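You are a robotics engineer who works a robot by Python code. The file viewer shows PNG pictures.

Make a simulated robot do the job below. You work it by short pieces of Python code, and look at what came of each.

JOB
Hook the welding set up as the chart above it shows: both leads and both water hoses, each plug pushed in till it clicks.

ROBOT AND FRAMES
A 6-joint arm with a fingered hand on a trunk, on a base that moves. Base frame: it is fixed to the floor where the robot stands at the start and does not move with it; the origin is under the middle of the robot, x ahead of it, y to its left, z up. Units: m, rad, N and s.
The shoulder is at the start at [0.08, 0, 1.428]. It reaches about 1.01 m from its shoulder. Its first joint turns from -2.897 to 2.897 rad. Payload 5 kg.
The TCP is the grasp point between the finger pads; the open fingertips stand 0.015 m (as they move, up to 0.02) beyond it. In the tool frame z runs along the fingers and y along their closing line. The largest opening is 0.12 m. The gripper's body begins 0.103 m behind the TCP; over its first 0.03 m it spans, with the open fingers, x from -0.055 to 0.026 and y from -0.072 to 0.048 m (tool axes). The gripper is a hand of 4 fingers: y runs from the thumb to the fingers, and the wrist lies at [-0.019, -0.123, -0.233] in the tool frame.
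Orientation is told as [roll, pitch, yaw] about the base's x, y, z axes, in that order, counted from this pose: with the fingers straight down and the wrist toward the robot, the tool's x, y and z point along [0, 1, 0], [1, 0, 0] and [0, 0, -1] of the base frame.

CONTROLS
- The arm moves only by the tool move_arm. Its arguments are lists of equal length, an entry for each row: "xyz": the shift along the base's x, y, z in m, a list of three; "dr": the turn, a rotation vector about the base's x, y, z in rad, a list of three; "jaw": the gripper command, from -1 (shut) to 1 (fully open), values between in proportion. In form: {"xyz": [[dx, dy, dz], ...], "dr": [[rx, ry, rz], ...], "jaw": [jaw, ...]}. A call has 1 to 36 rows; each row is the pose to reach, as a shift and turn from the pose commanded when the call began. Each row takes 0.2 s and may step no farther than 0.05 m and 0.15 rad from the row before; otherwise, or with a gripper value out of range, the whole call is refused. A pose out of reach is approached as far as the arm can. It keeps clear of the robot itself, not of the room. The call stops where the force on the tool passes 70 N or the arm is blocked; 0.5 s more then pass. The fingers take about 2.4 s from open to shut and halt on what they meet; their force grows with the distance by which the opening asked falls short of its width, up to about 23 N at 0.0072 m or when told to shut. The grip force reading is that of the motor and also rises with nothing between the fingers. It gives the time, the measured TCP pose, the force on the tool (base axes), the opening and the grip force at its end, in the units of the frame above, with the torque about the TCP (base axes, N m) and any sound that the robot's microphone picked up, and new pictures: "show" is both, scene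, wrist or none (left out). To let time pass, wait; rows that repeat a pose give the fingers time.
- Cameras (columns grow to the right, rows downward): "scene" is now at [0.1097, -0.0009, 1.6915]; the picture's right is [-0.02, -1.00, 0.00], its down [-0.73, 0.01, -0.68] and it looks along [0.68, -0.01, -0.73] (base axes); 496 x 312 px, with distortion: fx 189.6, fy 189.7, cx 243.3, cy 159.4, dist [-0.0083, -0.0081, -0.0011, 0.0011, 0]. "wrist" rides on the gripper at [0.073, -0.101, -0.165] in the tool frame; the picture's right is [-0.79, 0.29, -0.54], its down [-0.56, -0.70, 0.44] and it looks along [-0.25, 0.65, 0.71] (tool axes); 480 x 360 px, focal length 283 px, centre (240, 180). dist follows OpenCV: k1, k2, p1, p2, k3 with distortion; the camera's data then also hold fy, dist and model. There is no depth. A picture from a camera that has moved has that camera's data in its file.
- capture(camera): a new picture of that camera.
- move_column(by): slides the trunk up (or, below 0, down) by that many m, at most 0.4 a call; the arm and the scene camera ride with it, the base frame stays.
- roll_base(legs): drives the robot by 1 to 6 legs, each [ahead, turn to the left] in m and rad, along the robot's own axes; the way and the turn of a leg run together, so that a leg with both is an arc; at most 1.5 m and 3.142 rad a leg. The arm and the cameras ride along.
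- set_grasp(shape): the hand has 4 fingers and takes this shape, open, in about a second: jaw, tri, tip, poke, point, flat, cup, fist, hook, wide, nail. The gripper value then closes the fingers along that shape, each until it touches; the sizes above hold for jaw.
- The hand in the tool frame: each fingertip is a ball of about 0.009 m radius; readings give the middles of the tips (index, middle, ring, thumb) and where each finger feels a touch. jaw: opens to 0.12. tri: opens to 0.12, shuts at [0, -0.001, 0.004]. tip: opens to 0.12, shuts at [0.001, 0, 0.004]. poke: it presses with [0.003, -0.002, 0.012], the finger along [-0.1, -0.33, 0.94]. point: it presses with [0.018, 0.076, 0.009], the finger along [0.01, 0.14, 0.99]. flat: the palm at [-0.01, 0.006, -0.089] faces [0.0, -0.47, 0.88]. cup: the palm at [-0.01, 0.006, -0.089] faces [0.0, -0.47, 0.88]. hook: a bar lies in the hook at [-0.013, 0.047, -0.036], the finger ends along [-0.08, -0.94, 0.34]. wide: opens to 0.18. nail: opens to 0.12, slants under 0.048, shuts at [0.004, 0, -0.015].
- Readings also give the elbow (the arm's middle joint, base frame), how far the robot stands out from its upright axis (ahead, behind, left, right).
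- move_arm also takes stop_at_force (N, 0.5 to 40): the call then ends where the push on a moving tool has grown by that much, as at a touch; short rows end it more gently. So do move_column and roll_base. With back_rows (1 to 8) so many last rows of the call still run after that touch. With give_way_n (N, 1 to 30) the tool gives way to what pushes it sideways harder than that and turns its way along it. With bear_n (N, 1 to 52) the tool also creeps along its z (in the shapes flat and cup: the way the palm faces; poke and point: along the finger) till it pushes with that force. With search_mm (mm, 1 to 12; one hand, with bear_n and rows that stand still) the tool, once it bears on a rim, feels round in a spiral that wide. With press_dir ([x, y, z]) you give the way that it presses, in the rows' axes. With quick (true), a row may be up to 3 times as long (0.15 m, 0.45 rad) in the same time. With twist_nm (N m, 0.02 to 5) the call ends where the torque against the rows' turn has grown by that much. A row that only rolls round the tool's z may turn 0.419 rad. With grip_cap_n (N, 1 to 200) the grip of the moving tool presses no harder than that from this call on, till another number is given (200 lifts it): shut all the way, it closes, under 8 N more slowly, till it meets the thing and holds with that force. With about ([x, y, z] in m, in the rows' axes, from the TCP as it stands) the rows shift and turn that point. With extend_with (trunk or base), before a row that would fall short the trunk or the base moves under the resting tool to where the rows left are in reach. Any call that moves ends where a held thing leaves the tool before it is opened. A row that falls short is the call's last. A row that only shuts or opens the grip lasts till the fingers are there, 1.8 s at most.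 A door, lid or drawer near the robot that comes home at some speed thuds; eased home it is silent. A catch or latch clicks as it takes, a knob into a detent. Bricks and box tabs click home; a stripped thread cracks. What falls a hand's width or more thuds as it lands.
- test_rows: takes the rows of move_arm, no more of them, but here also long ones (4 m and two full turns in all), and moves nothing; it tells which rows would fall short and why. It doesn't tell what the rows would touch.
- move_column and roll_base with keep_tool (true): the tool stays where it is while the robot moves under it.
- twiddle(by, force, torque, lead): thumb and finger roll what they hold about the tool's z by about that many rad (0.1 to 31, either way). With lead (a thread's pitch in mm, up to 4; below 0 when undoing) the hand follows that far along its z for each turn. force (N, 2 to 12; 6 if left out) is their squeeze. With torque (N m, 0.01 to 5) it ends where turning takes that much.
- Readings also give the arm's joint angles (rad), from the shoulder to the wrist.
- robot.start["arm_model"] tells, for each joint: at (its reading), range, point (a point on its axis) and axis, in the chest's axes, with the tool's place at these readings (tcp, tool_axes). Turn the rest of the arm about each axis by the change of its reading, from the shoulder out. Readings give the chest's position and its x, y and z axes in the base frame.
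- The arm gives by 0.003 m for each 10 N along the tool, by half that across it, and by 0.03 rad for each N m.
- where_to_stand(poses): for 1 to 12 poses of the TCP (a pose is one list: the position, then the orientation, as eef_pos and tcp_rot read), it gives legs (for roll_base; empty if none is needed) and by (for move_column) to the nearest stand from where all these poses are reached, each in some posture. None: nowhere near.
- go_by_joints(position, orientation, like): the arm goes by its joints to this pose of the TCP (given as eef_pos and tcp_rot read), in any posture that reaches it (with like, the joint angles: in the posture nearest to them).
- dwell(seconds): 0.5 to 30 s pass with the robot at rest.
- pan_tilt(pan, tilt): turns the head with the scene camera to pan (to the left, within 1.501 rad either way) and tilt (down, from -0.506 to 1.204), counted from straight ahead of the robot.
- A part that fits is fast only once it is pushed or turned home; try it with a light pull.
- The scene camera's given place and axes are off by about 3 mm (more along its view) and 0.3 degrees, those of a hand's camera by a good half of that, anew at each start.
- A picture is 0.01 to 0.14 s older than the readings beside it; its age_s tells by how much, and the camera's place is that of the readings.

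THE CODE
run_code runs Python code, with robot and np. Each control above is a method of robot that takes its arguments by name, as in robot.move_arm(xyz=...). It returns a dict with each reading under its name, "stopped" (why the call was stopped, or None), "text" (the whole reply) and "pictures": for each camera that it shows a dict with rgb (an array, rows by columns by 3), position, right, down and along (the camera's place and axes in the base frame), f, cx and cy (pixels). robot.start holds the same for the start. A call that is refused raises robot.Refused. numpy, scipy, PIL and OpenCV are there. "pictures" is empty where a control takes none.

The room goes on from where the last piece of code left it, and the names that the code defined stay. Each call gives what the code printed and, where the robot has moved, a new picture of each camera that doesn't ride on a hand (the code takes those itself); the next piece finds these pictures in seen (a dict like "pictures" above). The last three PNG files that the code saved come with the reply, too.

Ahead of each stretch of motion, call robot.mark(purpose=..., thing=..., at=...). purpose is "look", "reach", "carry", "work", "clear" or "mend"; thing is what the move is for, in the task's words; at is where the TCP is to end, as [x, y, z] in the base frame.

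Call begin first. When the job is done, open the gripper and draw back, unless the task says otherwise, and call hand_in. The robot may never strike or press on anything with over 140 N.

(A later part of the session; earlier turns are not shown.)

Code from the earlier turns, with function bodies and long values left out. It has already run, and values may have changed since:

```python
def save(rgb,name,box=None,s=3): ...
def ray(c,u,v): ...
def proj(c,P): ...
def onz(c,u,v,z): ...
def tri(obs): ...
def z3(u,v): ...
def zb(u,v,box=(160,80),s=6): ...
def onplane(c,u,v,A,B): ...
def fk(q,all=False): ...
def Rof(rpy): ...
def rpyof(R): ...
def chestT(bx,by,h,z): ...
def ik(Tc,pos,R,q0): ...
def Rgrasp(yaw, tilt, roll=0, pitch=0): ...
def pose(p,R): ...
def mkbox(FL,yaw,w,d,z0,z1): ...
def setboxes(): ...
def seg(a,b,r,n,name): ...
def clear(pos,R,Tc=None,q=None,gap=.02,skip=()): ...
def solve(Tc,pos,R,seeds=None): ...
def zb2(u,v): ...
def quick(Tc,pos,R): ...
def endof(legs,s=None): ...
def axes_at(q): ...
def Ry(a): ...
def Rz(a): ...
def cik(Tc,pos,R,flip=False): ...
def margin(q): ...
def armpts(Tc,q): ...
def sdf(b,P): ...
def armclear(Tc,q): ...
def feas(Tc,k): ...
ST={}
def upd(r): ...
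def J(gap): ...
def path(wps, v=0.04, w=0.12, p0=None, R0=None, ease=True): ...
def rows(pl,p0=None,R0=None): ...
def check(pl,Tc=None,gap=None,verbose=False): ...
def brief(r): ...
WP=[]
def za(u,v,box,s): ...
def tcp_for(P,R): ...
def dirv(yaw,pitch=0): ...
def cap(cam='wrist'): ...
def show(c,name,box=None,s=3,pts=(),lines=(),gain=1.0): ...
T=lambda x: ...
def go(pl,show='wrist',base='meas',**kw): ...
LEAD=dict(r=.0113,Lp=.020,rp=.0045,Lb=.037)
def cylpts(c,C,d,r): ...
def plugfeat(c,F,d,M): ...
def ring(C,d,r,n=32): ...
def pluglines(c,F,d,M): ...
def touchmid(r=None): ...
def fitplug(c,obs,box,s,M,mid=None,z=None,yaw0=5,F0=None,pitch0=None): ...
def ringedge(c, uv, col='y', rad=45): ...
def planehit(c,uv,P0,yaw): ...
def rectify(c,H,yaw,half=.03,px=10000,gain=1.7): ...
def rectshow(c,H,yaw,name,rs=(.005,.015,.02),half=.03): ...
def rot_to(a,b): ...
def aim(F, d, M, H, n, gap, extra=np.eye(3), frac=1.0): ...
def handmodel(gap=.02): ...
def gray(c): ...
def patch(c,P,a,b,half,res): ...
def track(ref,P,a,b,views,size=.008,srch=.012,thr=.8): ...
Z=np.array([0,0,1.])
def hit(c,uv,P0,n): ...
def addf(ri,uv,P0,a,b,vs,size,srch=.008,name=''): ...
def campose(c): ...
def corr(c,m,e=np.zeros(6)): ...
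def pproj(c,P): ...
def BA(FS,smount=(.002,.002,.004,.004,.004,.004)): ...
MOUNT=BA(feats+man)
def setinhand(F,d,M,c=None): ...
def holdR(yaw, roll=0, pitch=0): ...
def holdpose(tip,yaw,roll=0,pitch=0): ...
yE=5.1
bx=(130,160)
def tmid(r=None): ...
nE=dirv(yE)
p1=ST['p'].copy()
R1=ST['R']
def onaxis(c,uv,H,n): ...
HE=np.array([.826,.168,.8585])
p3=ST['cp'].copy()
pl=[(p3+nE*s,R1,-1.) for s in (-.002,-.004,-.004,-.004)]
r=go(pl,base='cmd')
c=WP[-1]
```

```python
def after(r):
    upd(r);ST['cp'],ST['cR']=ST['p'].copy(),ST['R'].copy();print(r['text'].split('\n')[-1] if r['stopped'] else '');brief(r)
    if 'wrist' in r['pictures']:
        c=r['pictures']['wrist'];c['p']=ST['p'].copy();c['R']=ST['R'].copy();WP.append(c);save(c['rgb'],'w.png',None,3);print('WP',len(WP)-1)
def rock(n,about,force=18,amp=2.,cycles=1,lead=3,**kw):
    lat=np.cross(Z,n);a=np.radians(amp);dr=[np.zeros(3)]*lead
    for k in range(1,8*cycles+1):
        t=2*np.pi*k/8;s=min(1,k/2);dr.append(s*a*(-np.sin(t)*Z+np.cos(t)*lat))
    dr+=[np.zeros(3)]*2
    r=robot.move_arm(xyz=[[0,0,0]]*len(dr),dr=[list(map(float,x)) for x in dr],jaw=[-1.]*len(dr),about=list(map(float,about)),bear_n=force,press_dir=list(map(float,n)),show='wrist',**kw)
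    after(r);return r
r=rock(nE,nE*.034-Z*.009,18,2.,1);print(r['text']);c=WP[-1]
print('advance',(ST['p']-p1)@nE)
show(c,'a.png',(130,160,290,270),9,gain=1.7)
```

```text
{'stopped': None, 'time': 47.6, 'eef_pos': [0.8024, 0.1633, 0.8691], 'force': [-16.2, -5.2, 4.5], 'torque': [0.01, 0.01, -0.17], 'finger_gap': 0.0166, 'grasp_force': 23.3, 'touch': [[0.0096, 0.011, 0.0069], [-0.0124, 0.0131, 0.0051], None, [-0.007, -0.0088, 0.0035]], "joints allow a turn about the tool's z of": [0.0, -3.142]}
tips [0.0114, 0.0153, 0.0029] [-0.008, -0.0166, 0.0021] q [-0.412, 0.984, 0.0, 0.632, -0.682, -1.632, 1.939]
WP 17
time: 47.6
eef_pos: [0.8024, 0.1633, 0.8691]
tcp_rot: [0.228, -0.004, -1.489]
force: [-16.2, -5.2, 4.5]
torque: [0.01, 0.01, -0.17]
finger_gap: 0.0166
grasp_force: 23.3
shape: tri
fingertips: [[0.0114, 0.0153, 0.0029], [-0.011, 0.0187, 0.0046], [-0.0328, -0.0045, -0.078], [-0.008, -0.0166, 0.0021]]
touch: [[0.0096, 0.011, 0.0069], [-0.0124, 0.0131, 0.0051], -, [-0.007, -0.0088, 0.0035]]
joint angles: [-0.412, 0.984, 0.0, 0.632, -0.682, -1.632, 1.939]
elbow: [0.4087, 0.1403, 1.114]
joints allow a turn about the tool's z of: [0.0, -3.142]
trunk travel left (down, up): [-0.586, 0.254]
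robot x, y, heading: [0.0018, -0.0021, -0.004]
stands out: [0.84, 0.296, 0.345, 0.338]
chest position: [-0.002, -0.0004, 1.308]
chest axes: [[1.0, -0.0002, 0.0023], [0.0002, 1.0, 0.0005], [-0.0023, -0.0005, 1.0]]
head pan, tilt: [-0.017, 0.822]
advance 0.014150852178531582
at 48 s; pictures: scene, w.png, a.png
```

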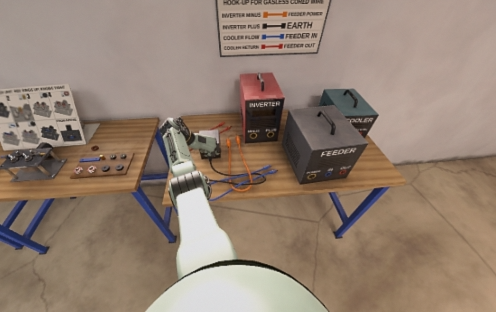

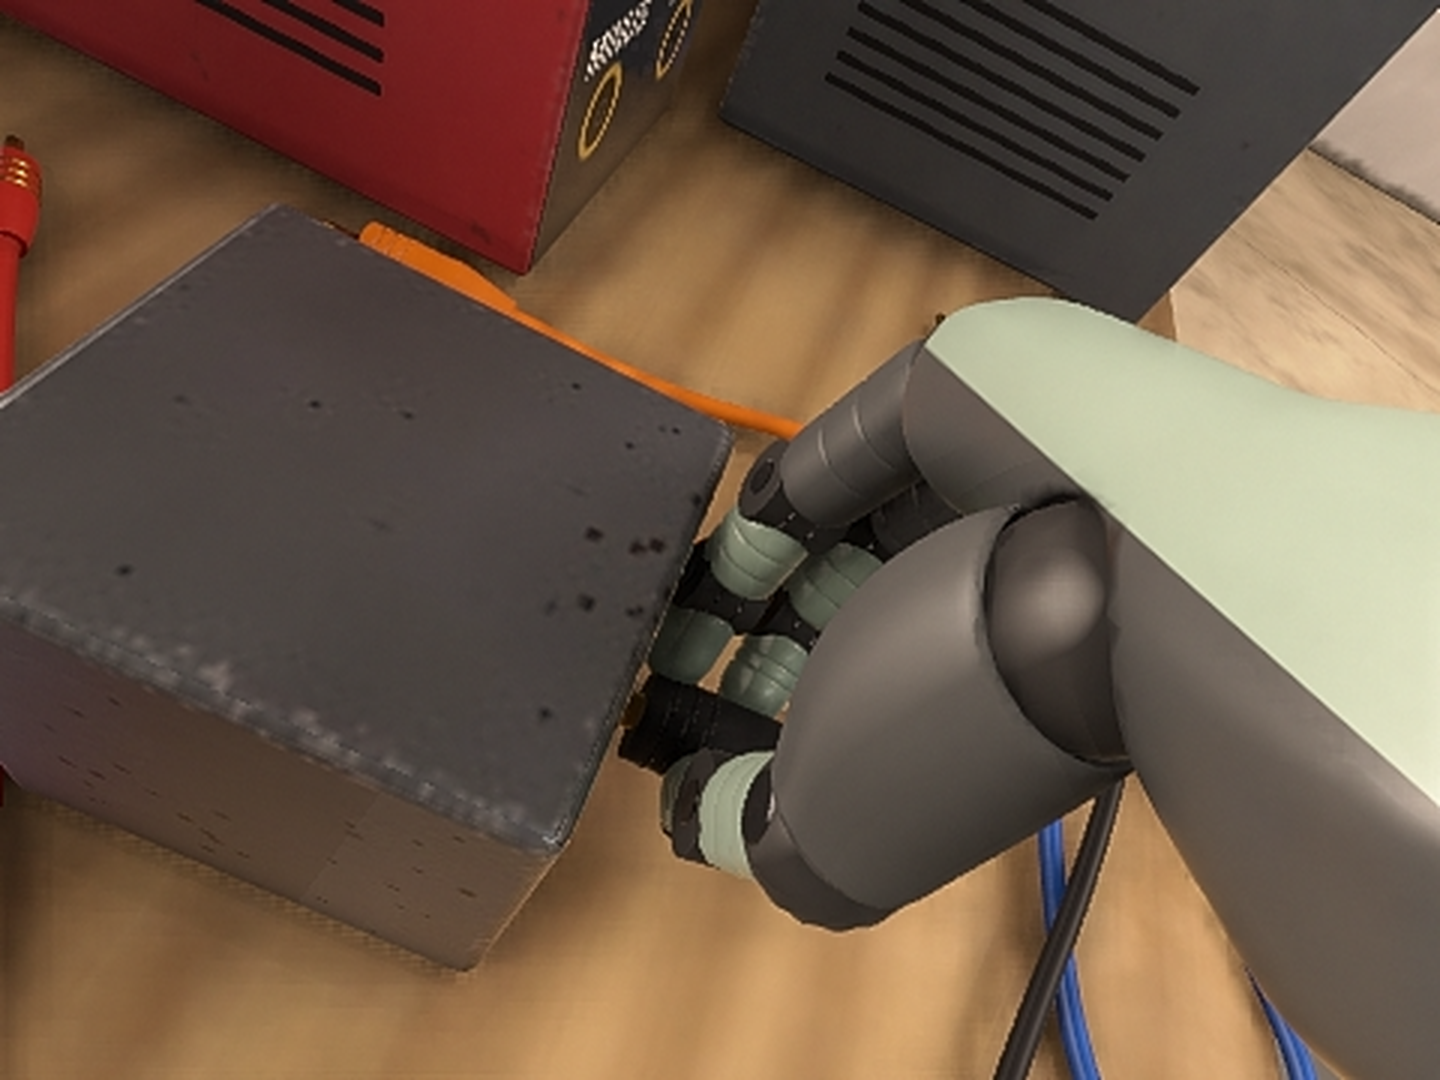

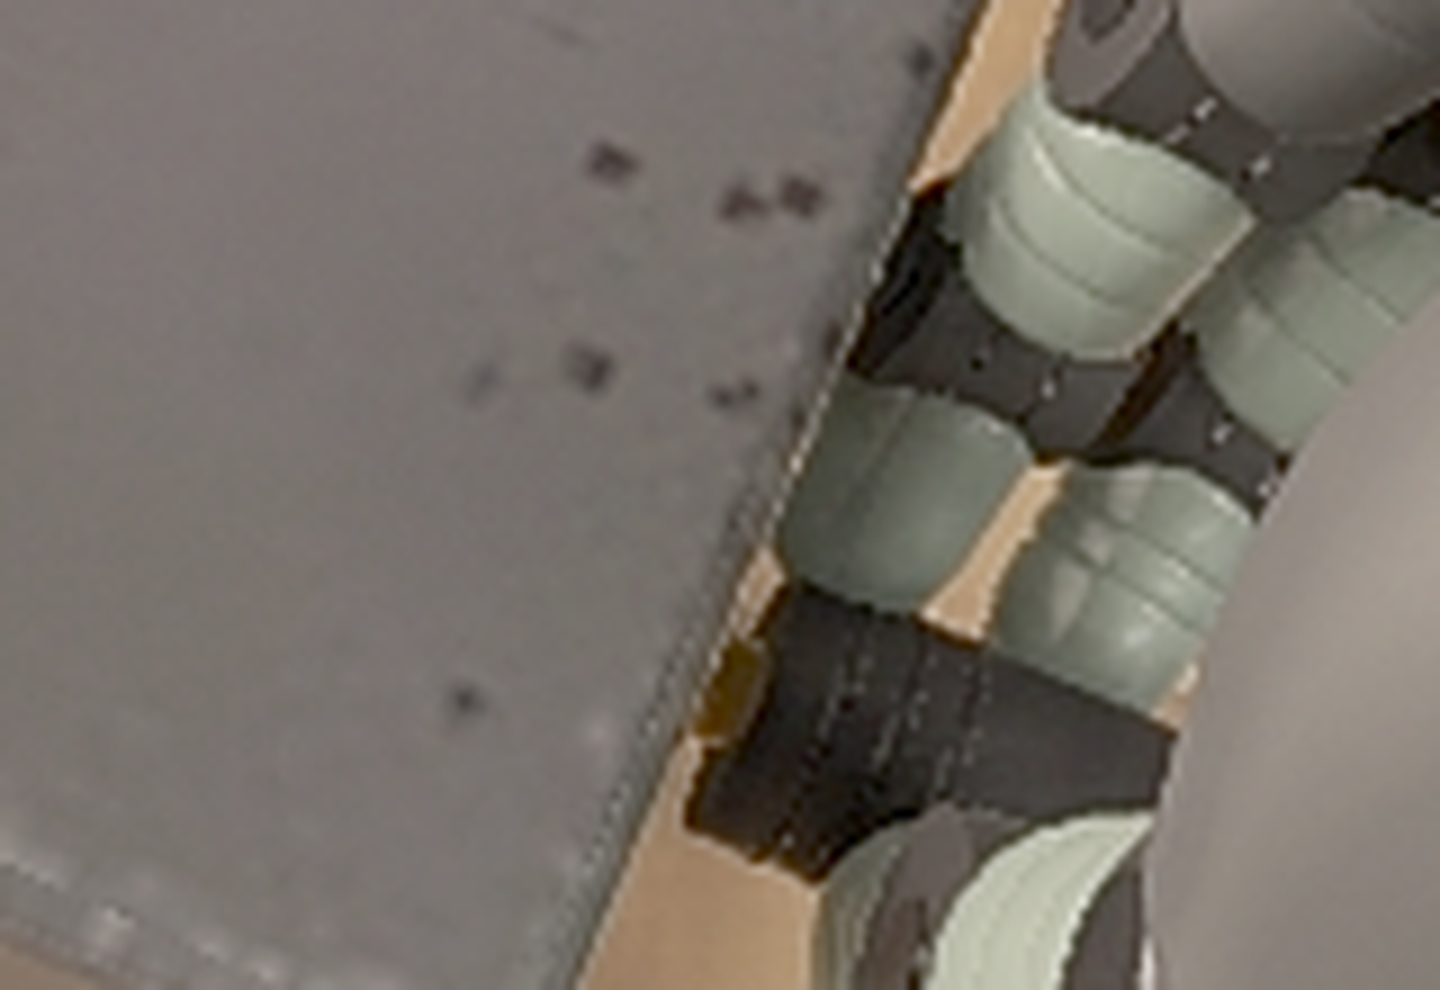

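```python
robot.mark(purpose='work',thing='plug of the black lead into EARTH, gripped anew at its tail',at=list(map(float,ST['p']-nE*.024)))
p4=ST['p'].copy();R4=ST['R'].copy()
# the command lies about 7 mm ahead of the measured pose under this push
rw=dict(xyz=[list(map(float,-nE*s)) for s in (.007,.007,.016,.026,.031)],dr=[[0,0,0]]*5,jaw=[-1.,J(.034),J(.034),J(.034),J(.034)])
r=robot.move_arm(**rw,show='wrist');ST['jaw']=J(.034);after(r);c=WP[-1]
print('advance',(ST['p']-p1)@nE)
show(c,'a.png',(130,160,290,270),9,gain=1.7)
```

```text
{'stopped': None, 'time': 49.7, 'eef_pos': [0.778, 0.1621, 0.8679], 'force': [-0.2, -0.7, 0.5], 'torque': [-0.03, 0.0, 0.03], 'finger_gap': 0.0337, 'grasp_force': 0.1, "joints allow a turn about the tool's z of": [0.349, -3.491]}
tips [0.0118, 0.0256, 0.0049] [0.0008, -0.0273, 0.0032] q [-0.426, 0.852, 0.0, 0.897, -0.691, -1.731, 1.866]
WP 18
advance -0.010259222973730902
at 50 s; pictures: scene, w.png, a.png
```

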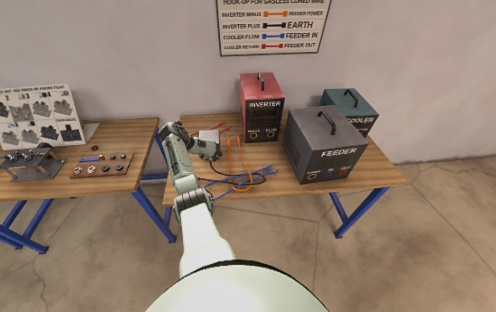

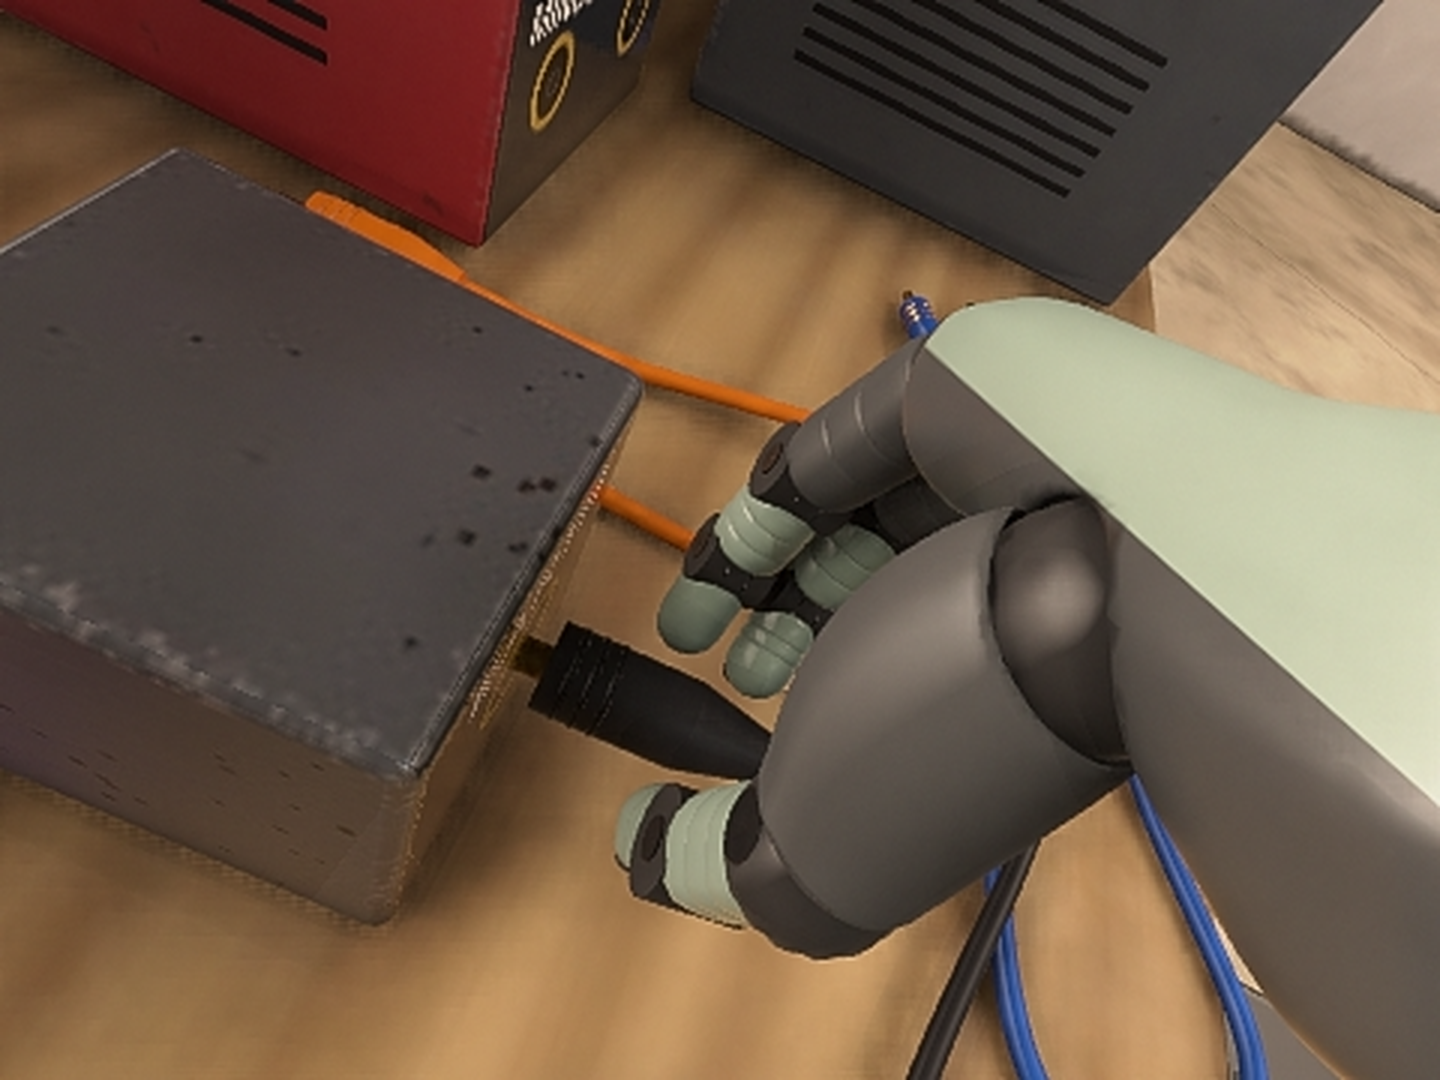

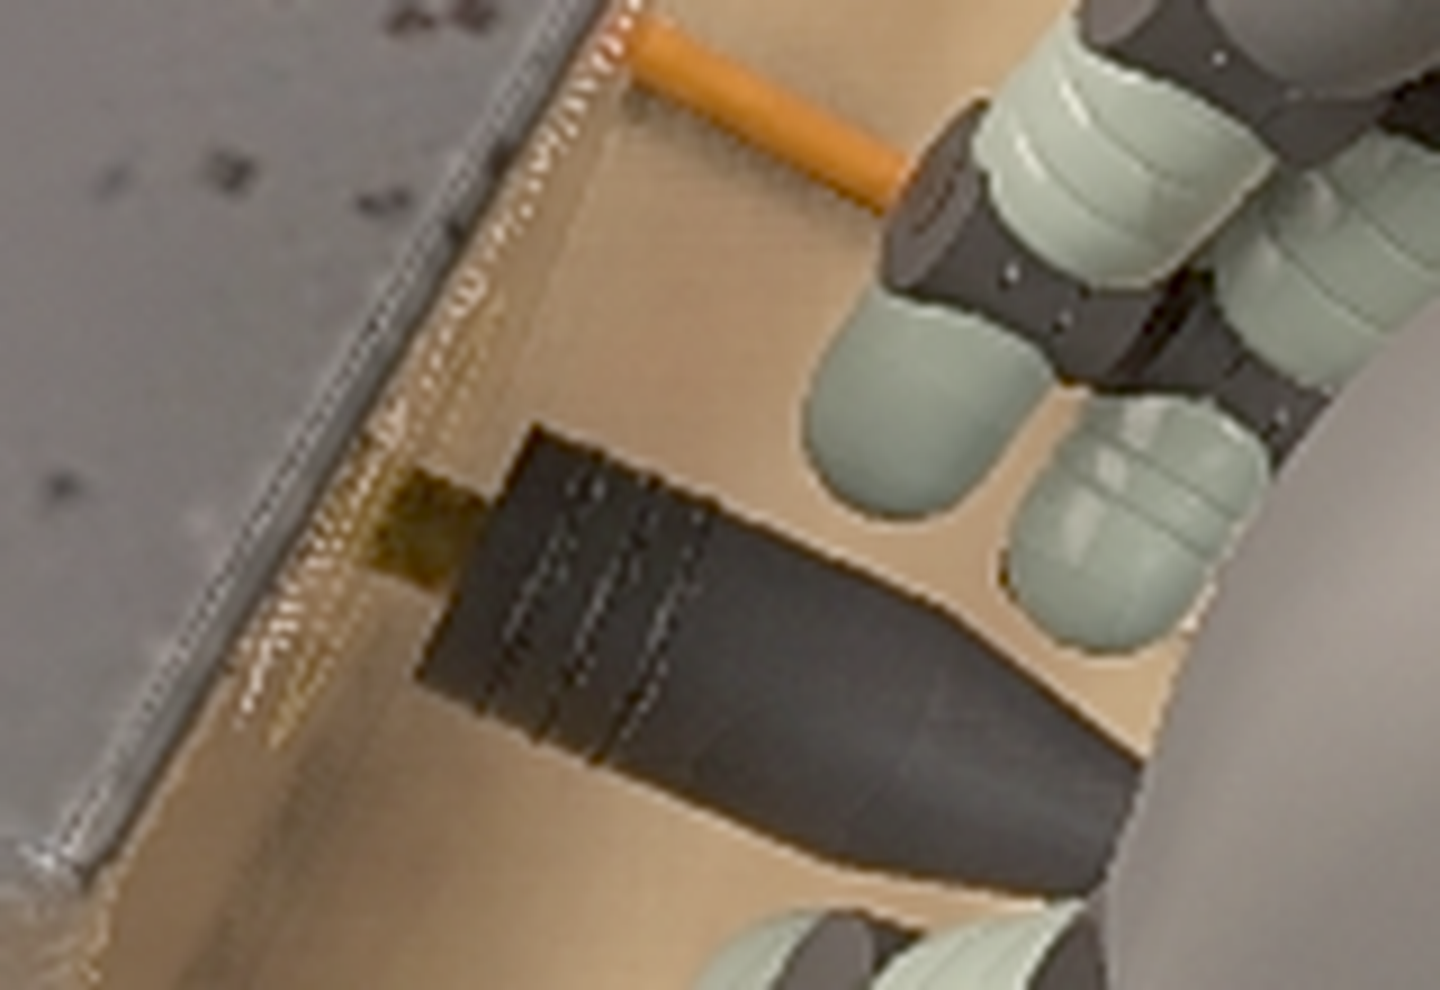

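```python
cc=corr(c,MOUNT)
F,d=fitplug(cc,dict(fu=(536,423),fl=(414,673),fm=(474,548),ru=(940,608),rl=(830,862)),bx,9,LEAD,mid=HE-nE*.004,F0=HE-nE*.008)
print('gap',(HE-F)@nE, 'tips rel axis',[ (lambda w:(w@d,w@np.cross(Z,d),w[2]-(w@d)*d[2]))(ST['p']+ST['R']@np.array(r['fingertips'][i])-F) for i in (0,1,3)])
show(cc,'a.png',(130,160,290,270),9,gain=1.7,lines=pluglines(cc,F,d,LEAD)+[ring(HE,dirv(yE),.0205),[HE,HE-nE*.07]],pts=[HE])
```

```text
F [0.8177 0.1653 0.8589] yaw 7.5 pitch 2.3 sd [0.0002 0.0004 0.0007 0.7681 1.2314] res [-0.2 -0.7 -0.8  1.3  0.3  0.2  0.4 -0.3 -0.1  0.3 -0.3  2.2 -0.7]
pinch behind front -0.0046
gap 0.008515038323528496 tips rel axis [(np.float64(-0.027961392988790586), np.float64(-0.024079891032745486), np.float64(0.008181258548199297)), (np.float64(-0.05063717703830018), np.float64(-0.02351297862707457), np.float64(0.003795446785308275)), (np.float64(-0.03678805472781298), np.float64(0.02920569289206795), np.float64(0.007566484023169383))]
at 50 s; pictures: a.png
```

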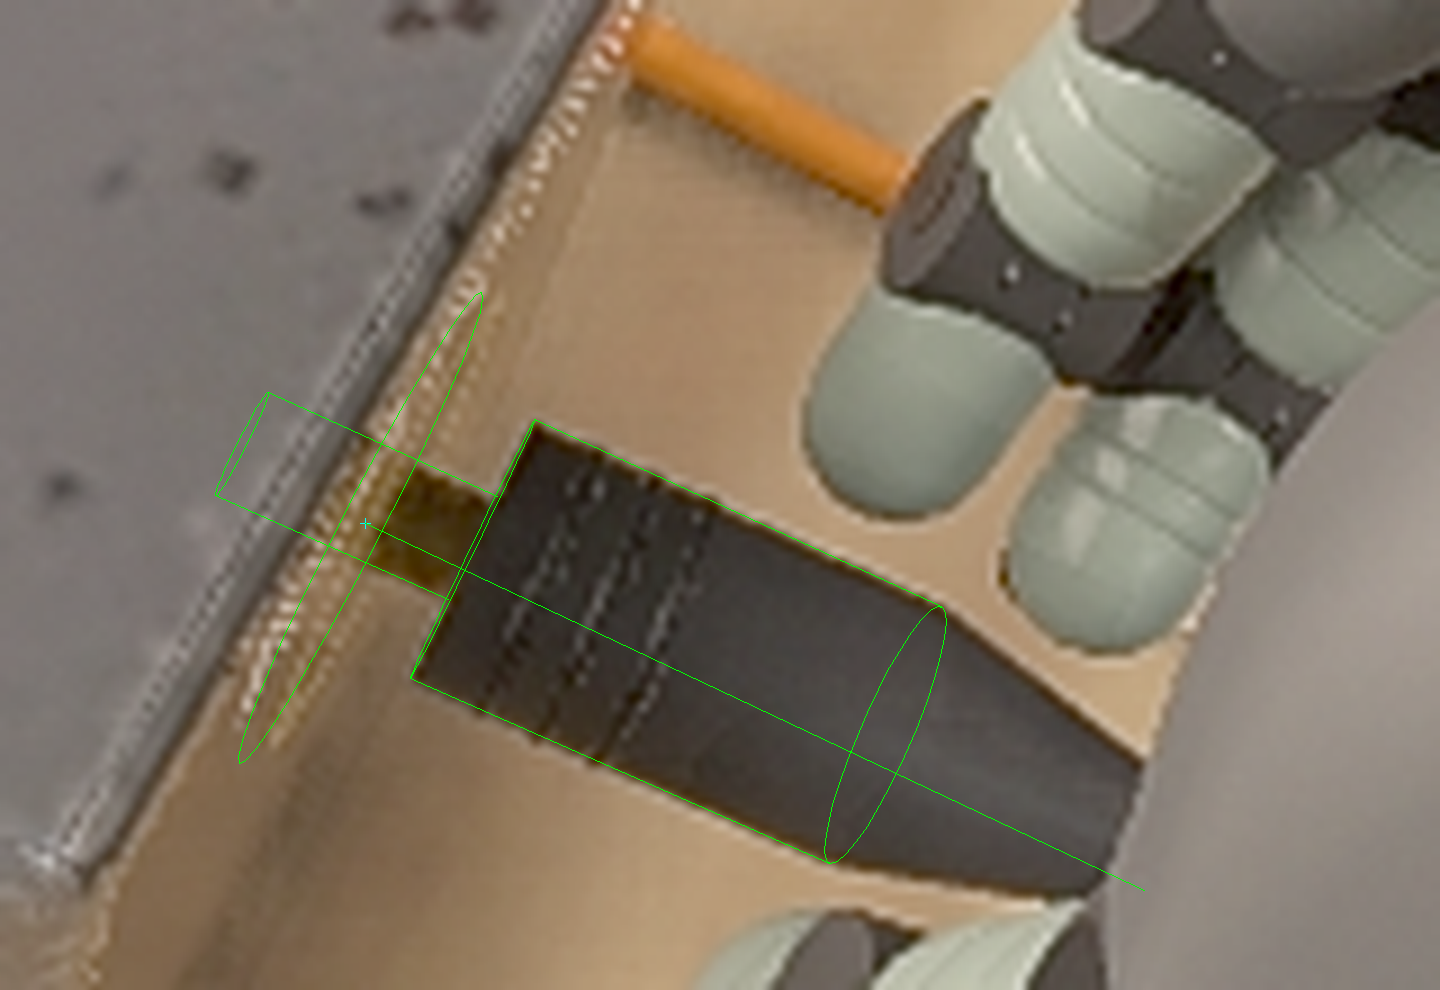

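```python
p5=ST['p']-nE*.008+[0,-.002,-.006];R5=ST['R'].copy()
r=go([(p5,R5,J(.034)),(p5,R5,-1.),(p5,R5,-1.),(p5,R5,-1.)]);print(r['fingertips'])
show(WP[-1],'b.png',(130,160,290,270),9,gain=1.7)
```

```text
{'stopped': None, 'time': 51.6, 'eef_pos': [0.7692, 0.1584, 0.862], 'force': [-0.3, 0.0, 0.5], 'mean force': [-0.36, -1.19, 0.57], 'torque': [0.01, -0.05, -0.01], 'finger_gap': 0.0143, 'grasp_force': 18.5, 'touch': [[0.0121, 0.0093, 0.0049], [-0.0099, 0.0058, 0.0032], None, [0.002, -0.0106, 0.0026]], "joints allow a turn about the tool's z of": [0.524, -3.665]}
tips [0.011, 0.0157, 0.0046] [0.0004, -0.0179, 0.0031] q [-0.426, 0.82, 0.0, 0.939, -0.693, -1.74, 1.861]
err [-0.0008 -0.001   0.0001] [0. 0. 0.]
WP 19
[[0.011, 0.0157, 0.0046], [-0.0126, 0.0116, 0.0038], [-0.033, -0.0081, -0.0718], [0.0004, -0.0179, 0.0031]]
at 52 s; pictures: scene, w.png, b.png
```

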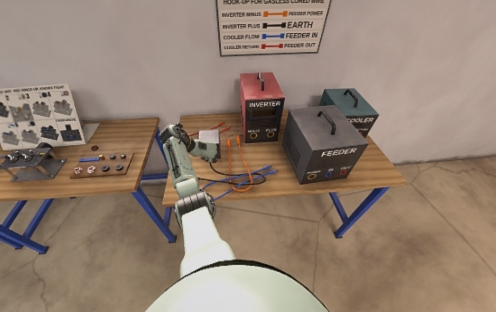

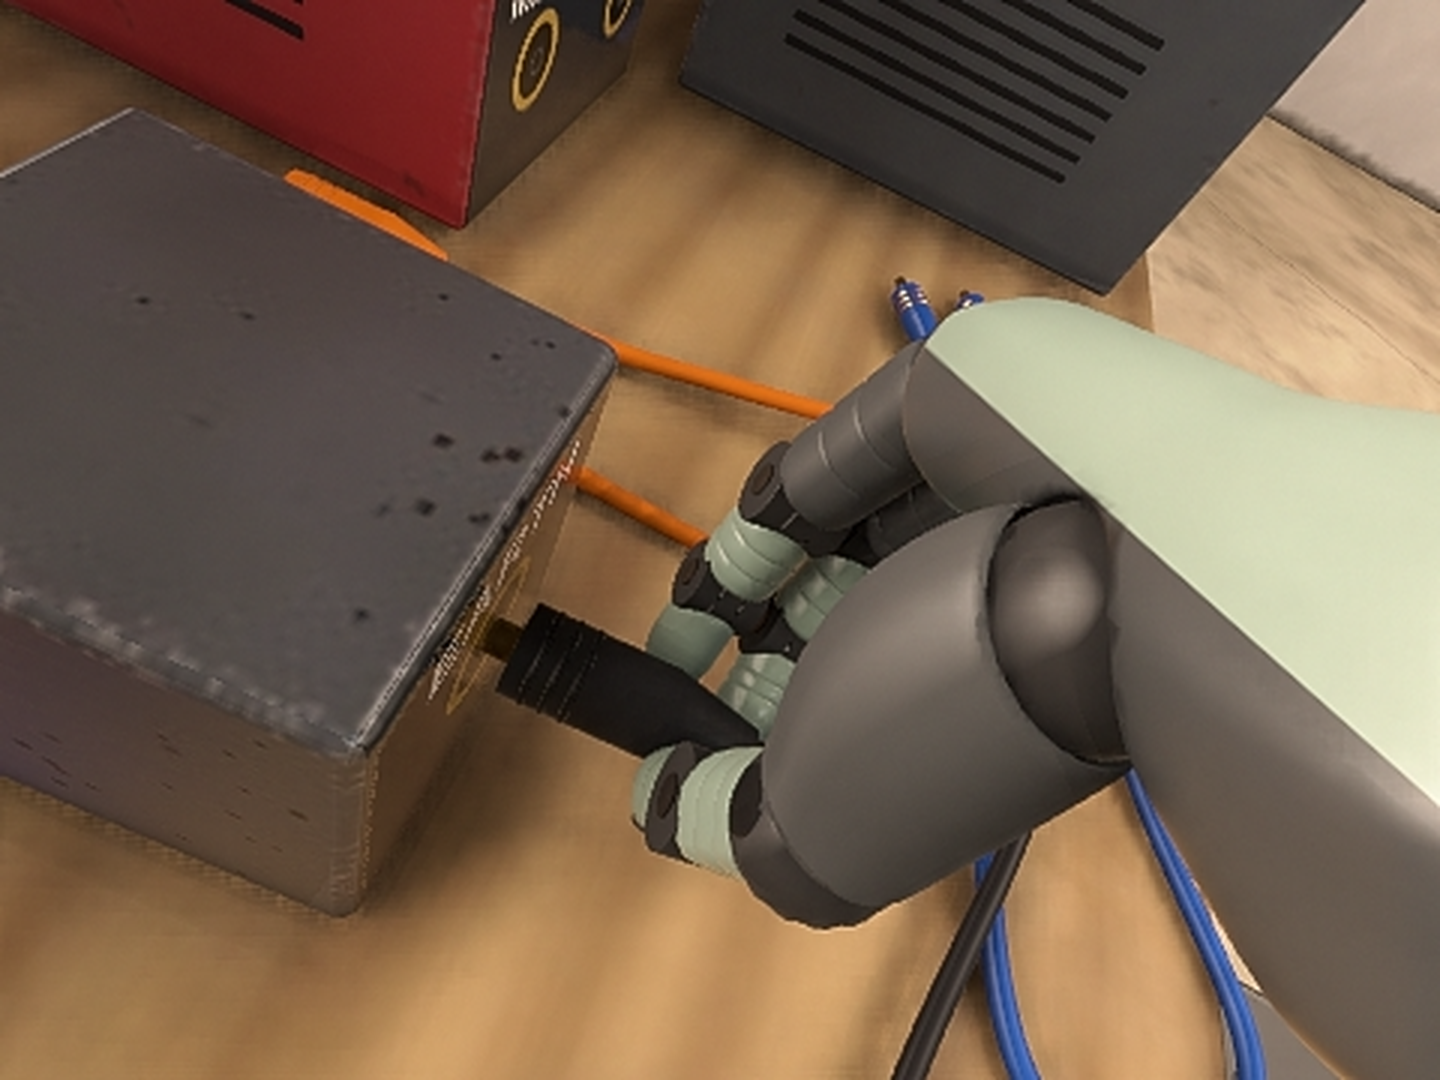

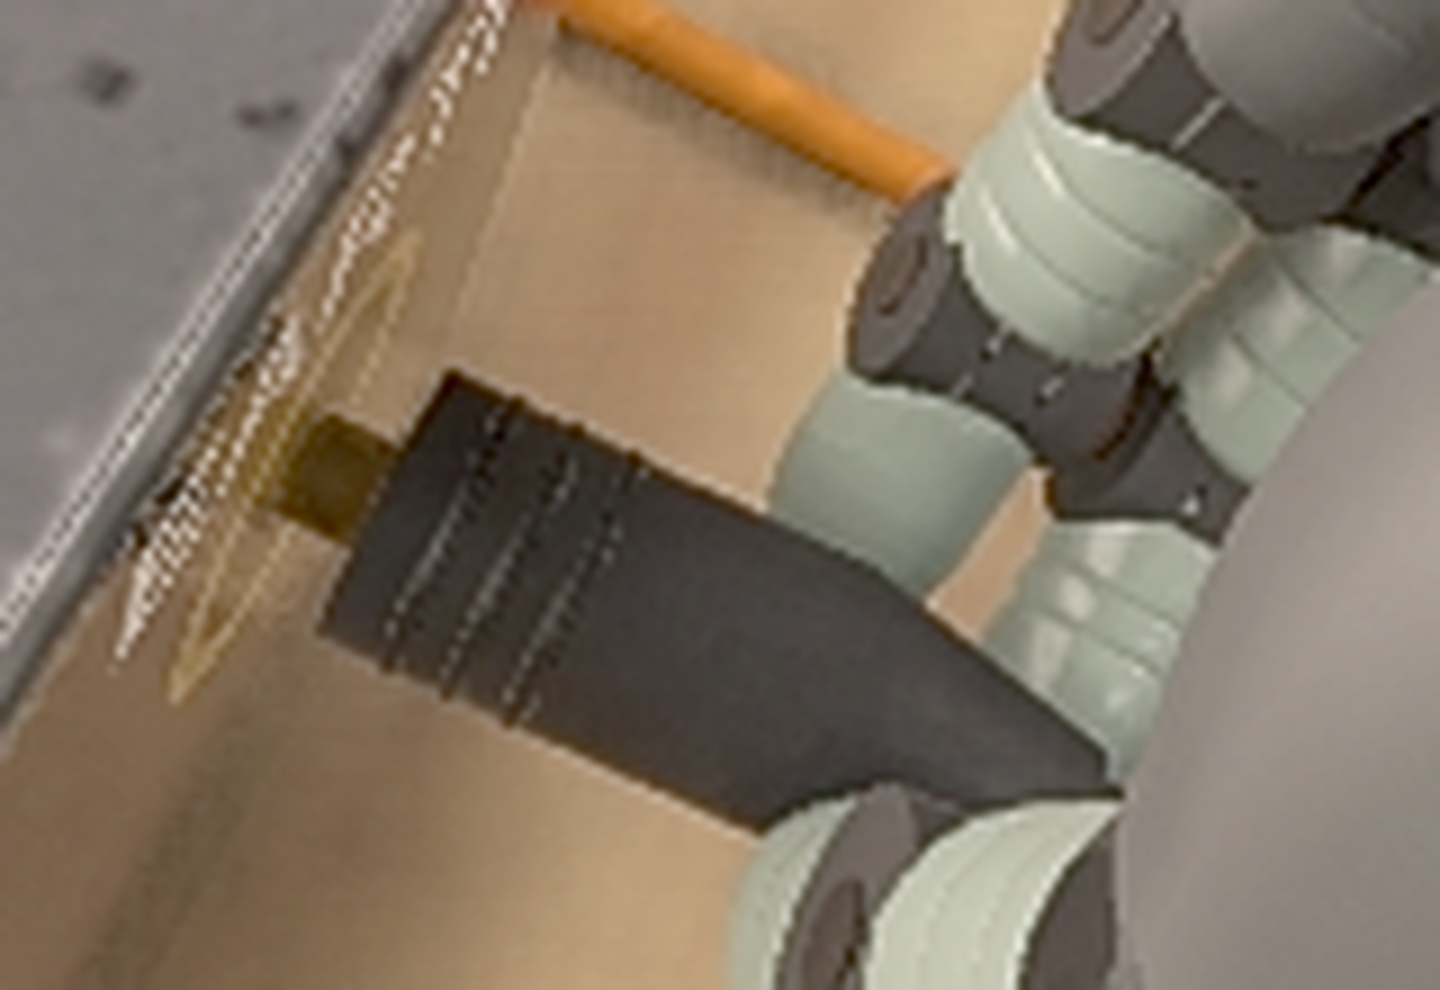

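```python
p6=ST['cp'].copy();ims=[]
for s0,s1 in ((0,.007),(.007,.013),(.013,.019)):
    r=go([(p6+nE*(s0+(s1-s0)*k/3),R5,-1.) for k in (1,2,3)],base='cmd')
    print('cmd',s1,'adv',(ST['p']-p6)@nE,'axial',np.array(r['force'])@nE,[k for k in r if 'sound' in k or 'hear' in k]);ims.append(WP[-1])
    if r['stopped']: break
for c_,n_ in zip(ims,'abc'): show(c_,n_+'.png',(130,160,290,270),9,gain=1.7)
```

```text
{'stopped': None, 'time': 52.5, 'eef_pos': [0.771, 0.1581, 0.862], 'force': [-13.2, -3.5, 1.2], 'torque': [-0.03, -0.05, -0.05], 'finger_gap': 0.0141, 'grasp_force': 22.7, 'touch': [[0.0092, 0.0103, 0.0051], [-0.0098, 0.0062, 0.0032], None, [-0.0004, -0.0105, 0.0038]], "joints allow a turn about the tool's z of": [0.349, -3.491]}
tips [0.011, 0.0157, 0.0046] [-0.001, -0.0171, 0.003] q [-0.424, 0.838, 0.0, 0.901, -0.691, -1.73, 1.869]
err [-0.006  -0.0019  0.0001] [ 0.0321  0.2904 -0.0574]
WP 20
cmd 0.007 adv 0.0008499239483916718 axial -13.458872102454702 []
{'stopped': None, 'time': 53.4, 'eef_pos': [0.7736, 0.159, 0.8621], 'force': [-23.1, -4.6, 3.2], 'torque': [-0.03, -0.01, -0.15], 'finger_gap': 0.0141, 'grasp_force': 22.7, 'touch': [[0.0101, 0.0099, 0.0051], [-0.0108, 0.007, 0.0025], None, [-0.0015, -0.0109, 0.0022]], "joints allow a turn about the tool's z of": [0.349, -3.491]}
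tips [0.0102, 0.0162, 0.0048] [-0.0025, -0.0169, 0.003] q [-0.422, 0.855, 0.0, 0.867, -0.689, -1.723, 1.878]
err [-0.0094 -0.0015  0.0002] [-0.1008  0.509  -0.3445]
WP 21
cmd 0.013 adv 0.003519635585639407 axial -23.41746237657441 []
{'stopped': None, 'time': 54.4, 'eef_pos': [0.7788, 0.1587, 0.8634], 'force': [-27.2, -3.5, 2.2], 'torque': [0.02, 0.04, -0.16], 'finger_gap': 0.0142, 'grasp_force': 23.0, 'touch': [[0.0107, 0.01, 0.0051], [-0.0099, 0.0069, 0.003], None, [-0.0029, -0.0109, 0.0017]], "joints allow a turn about the tool's z of": [0.175, -3.491]}
tips [0.0102, 0.0162, 0.0048] [-0.0052, -0.017, 0.0021] q [-0.419, 0.878, 0.0, 0.822, -0.686, -1.709, 1.888]
err [-0.0102 -0.0024  0.0015] [-0.1765  0.7326 -0.4598]
WP 22
cmd 0.019 adv 0.00867238083671557 axial -27.403447018205476 []
at 54 s; pictures: scene, a.png, b.png, c.png
```

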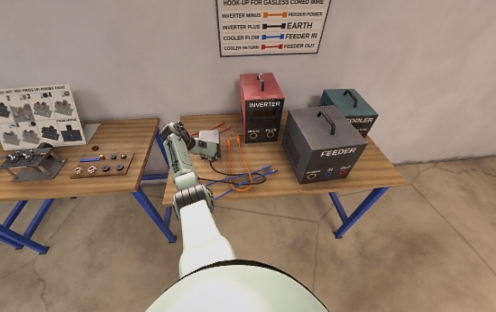

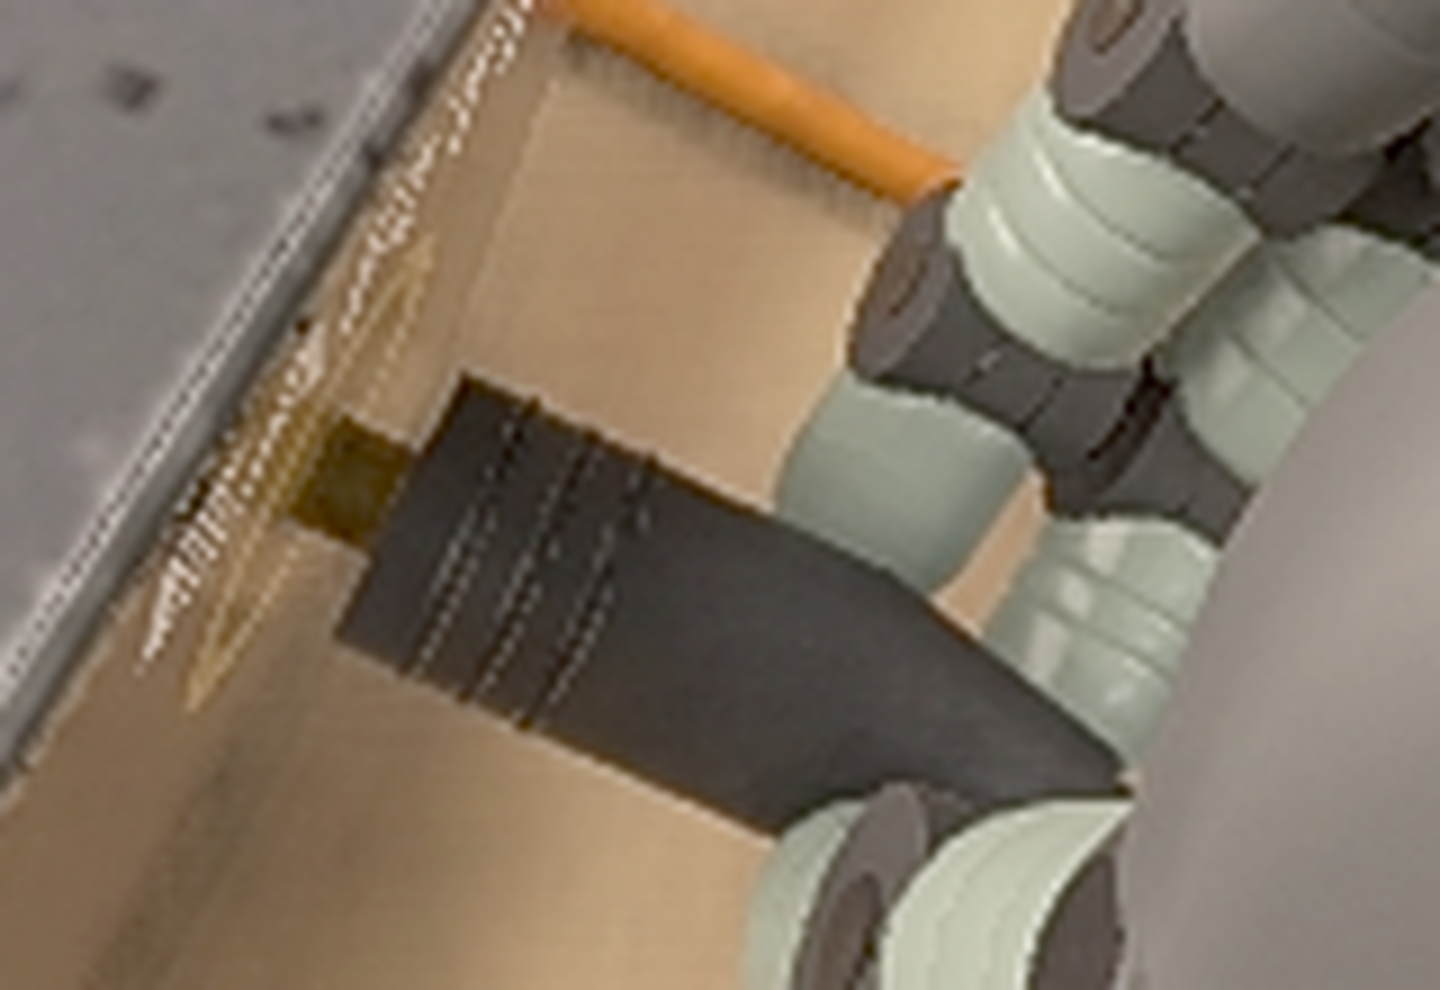

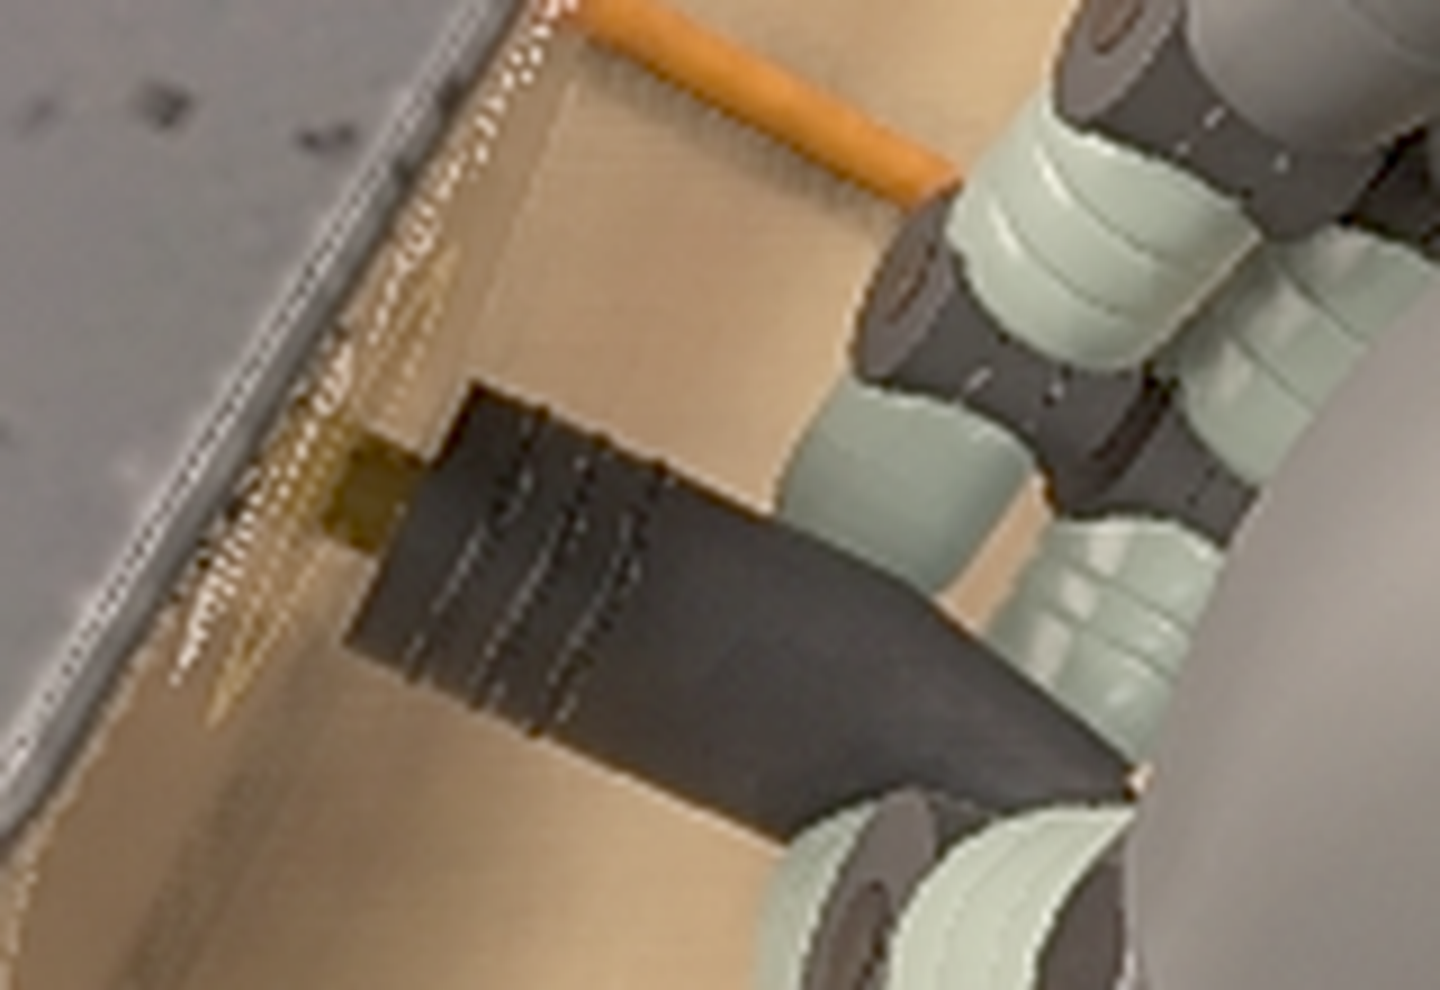

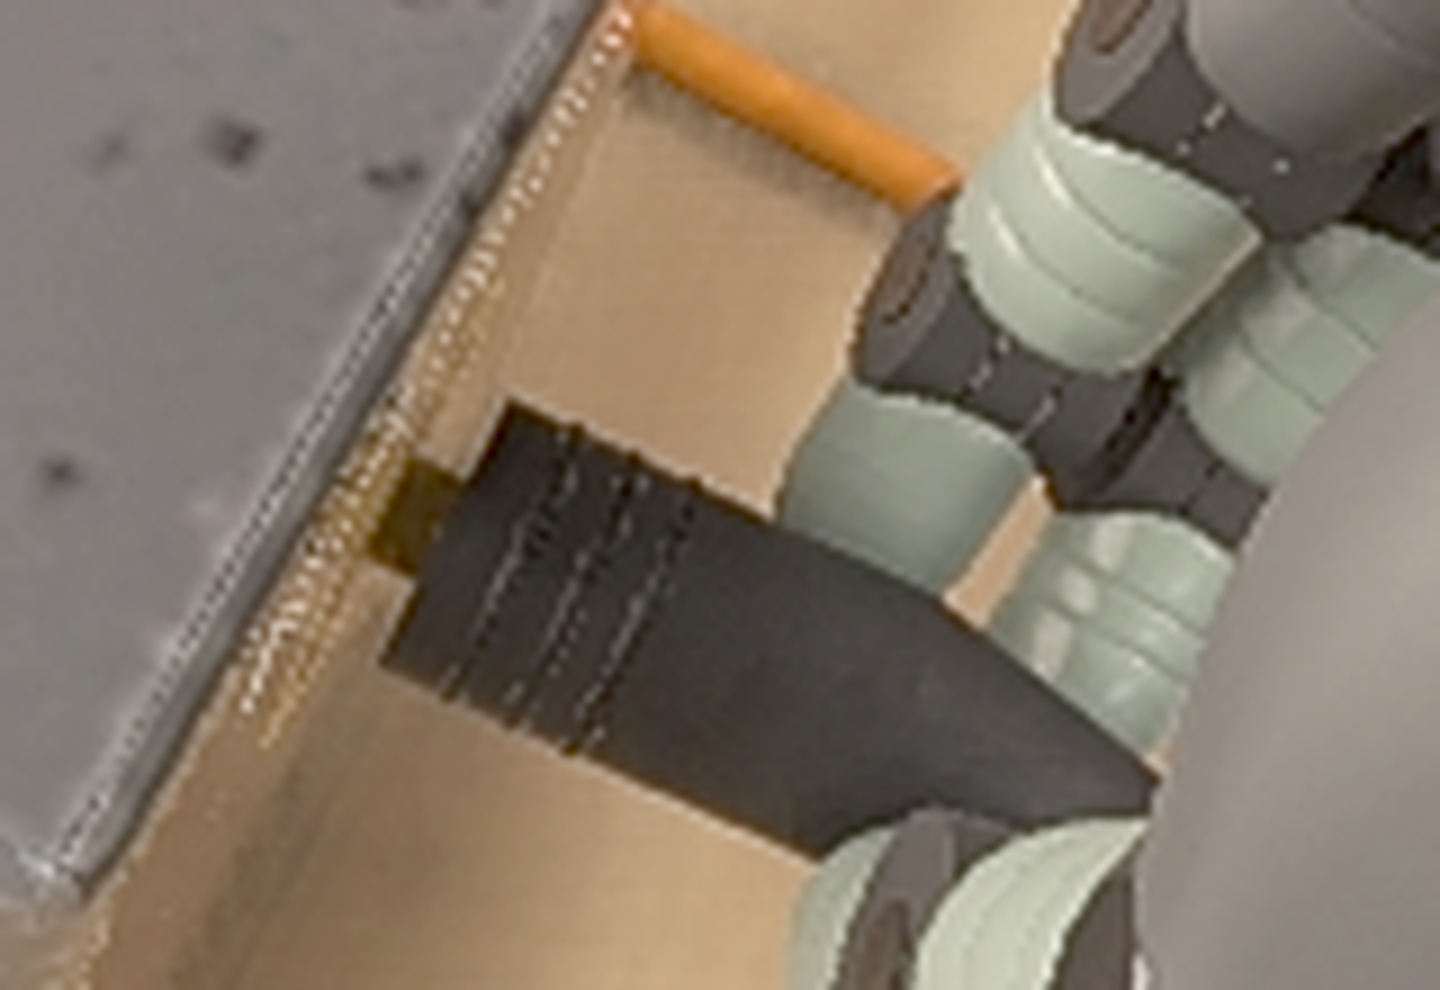

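```python
for i,ob in [(19,dict(fu=(452,368),fl=(318,627),fm=(386,497),ru=(878,570))),(20,dict(fu=(465,372),fl=(334,633),fm=(400,502),ru=(892,573))),(21,dict(fu=(475,380),fl=(342,640),fm=(410,510),ru=(903,580))),(22,dict(fu=(511,401),fl=(380,660),fm=(447,530),ru=(940,598)))]:
    cc=corr(WP[i],MOUNT);F,d=fitplug(cc,ob,bx,9,LEAD,mid=HE-nE*.004,F0=HE-nE*.008);print(i,'gap',(HE-F)@nE)
```

```text
F [0.8179 0.1663 0.8587] yaw 6.7 pitch 3.2 sd [0.0002 0.0004 0.0007 0.8753 1.418 ] res [ 0.6 -0.5 -0.1  1.1 -0.2 -0.1 -0.5 -0.1 -0.1  1.1 -0.5]
pinch behind front -0.0042
19 gap 0.008214450661341863
F [0.8185 0.1655 0.8592] yaw 6.8 pitch 2.4 sd [0.0002 0.0004 0.0007 0.8777 1.4176] res [ 0.5 -0.2 -0.4  1.2 -0.2  0.1 -0.3 -0.2 -0.2  2.1 -1.1]
pinch behind front -0.0038
20 gap 0.007732983893210003
F [0.8201 0.1667 0.8587] yaw 6.6 pitch 2.5 sd [0.0002 0.0004 0.0007 0.871  1.4136] res [ 0.5 -0.7 -0.2  1.2 -0.1 -0.2 -0.3 -0.  -0.1  0.9 -0.4]
pinch behind front -0.0020
21 gap 0.0059712861644734775
F [0.8202 0.1668 0.8587] yaw 6.1 pitch 1.0 sd [0.0002 0.0004 0.0007 0.8813 1.439 ] res [ 0.6 -0.8 -0.   1.3 -0.2 -0.2 -0.5 -0.  -0.1  0.8 -0.3]
pinch behind front -0.0019
22 gap 0.0059304381838287
at 54 s; pictures: none, as the robot has not moved
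```

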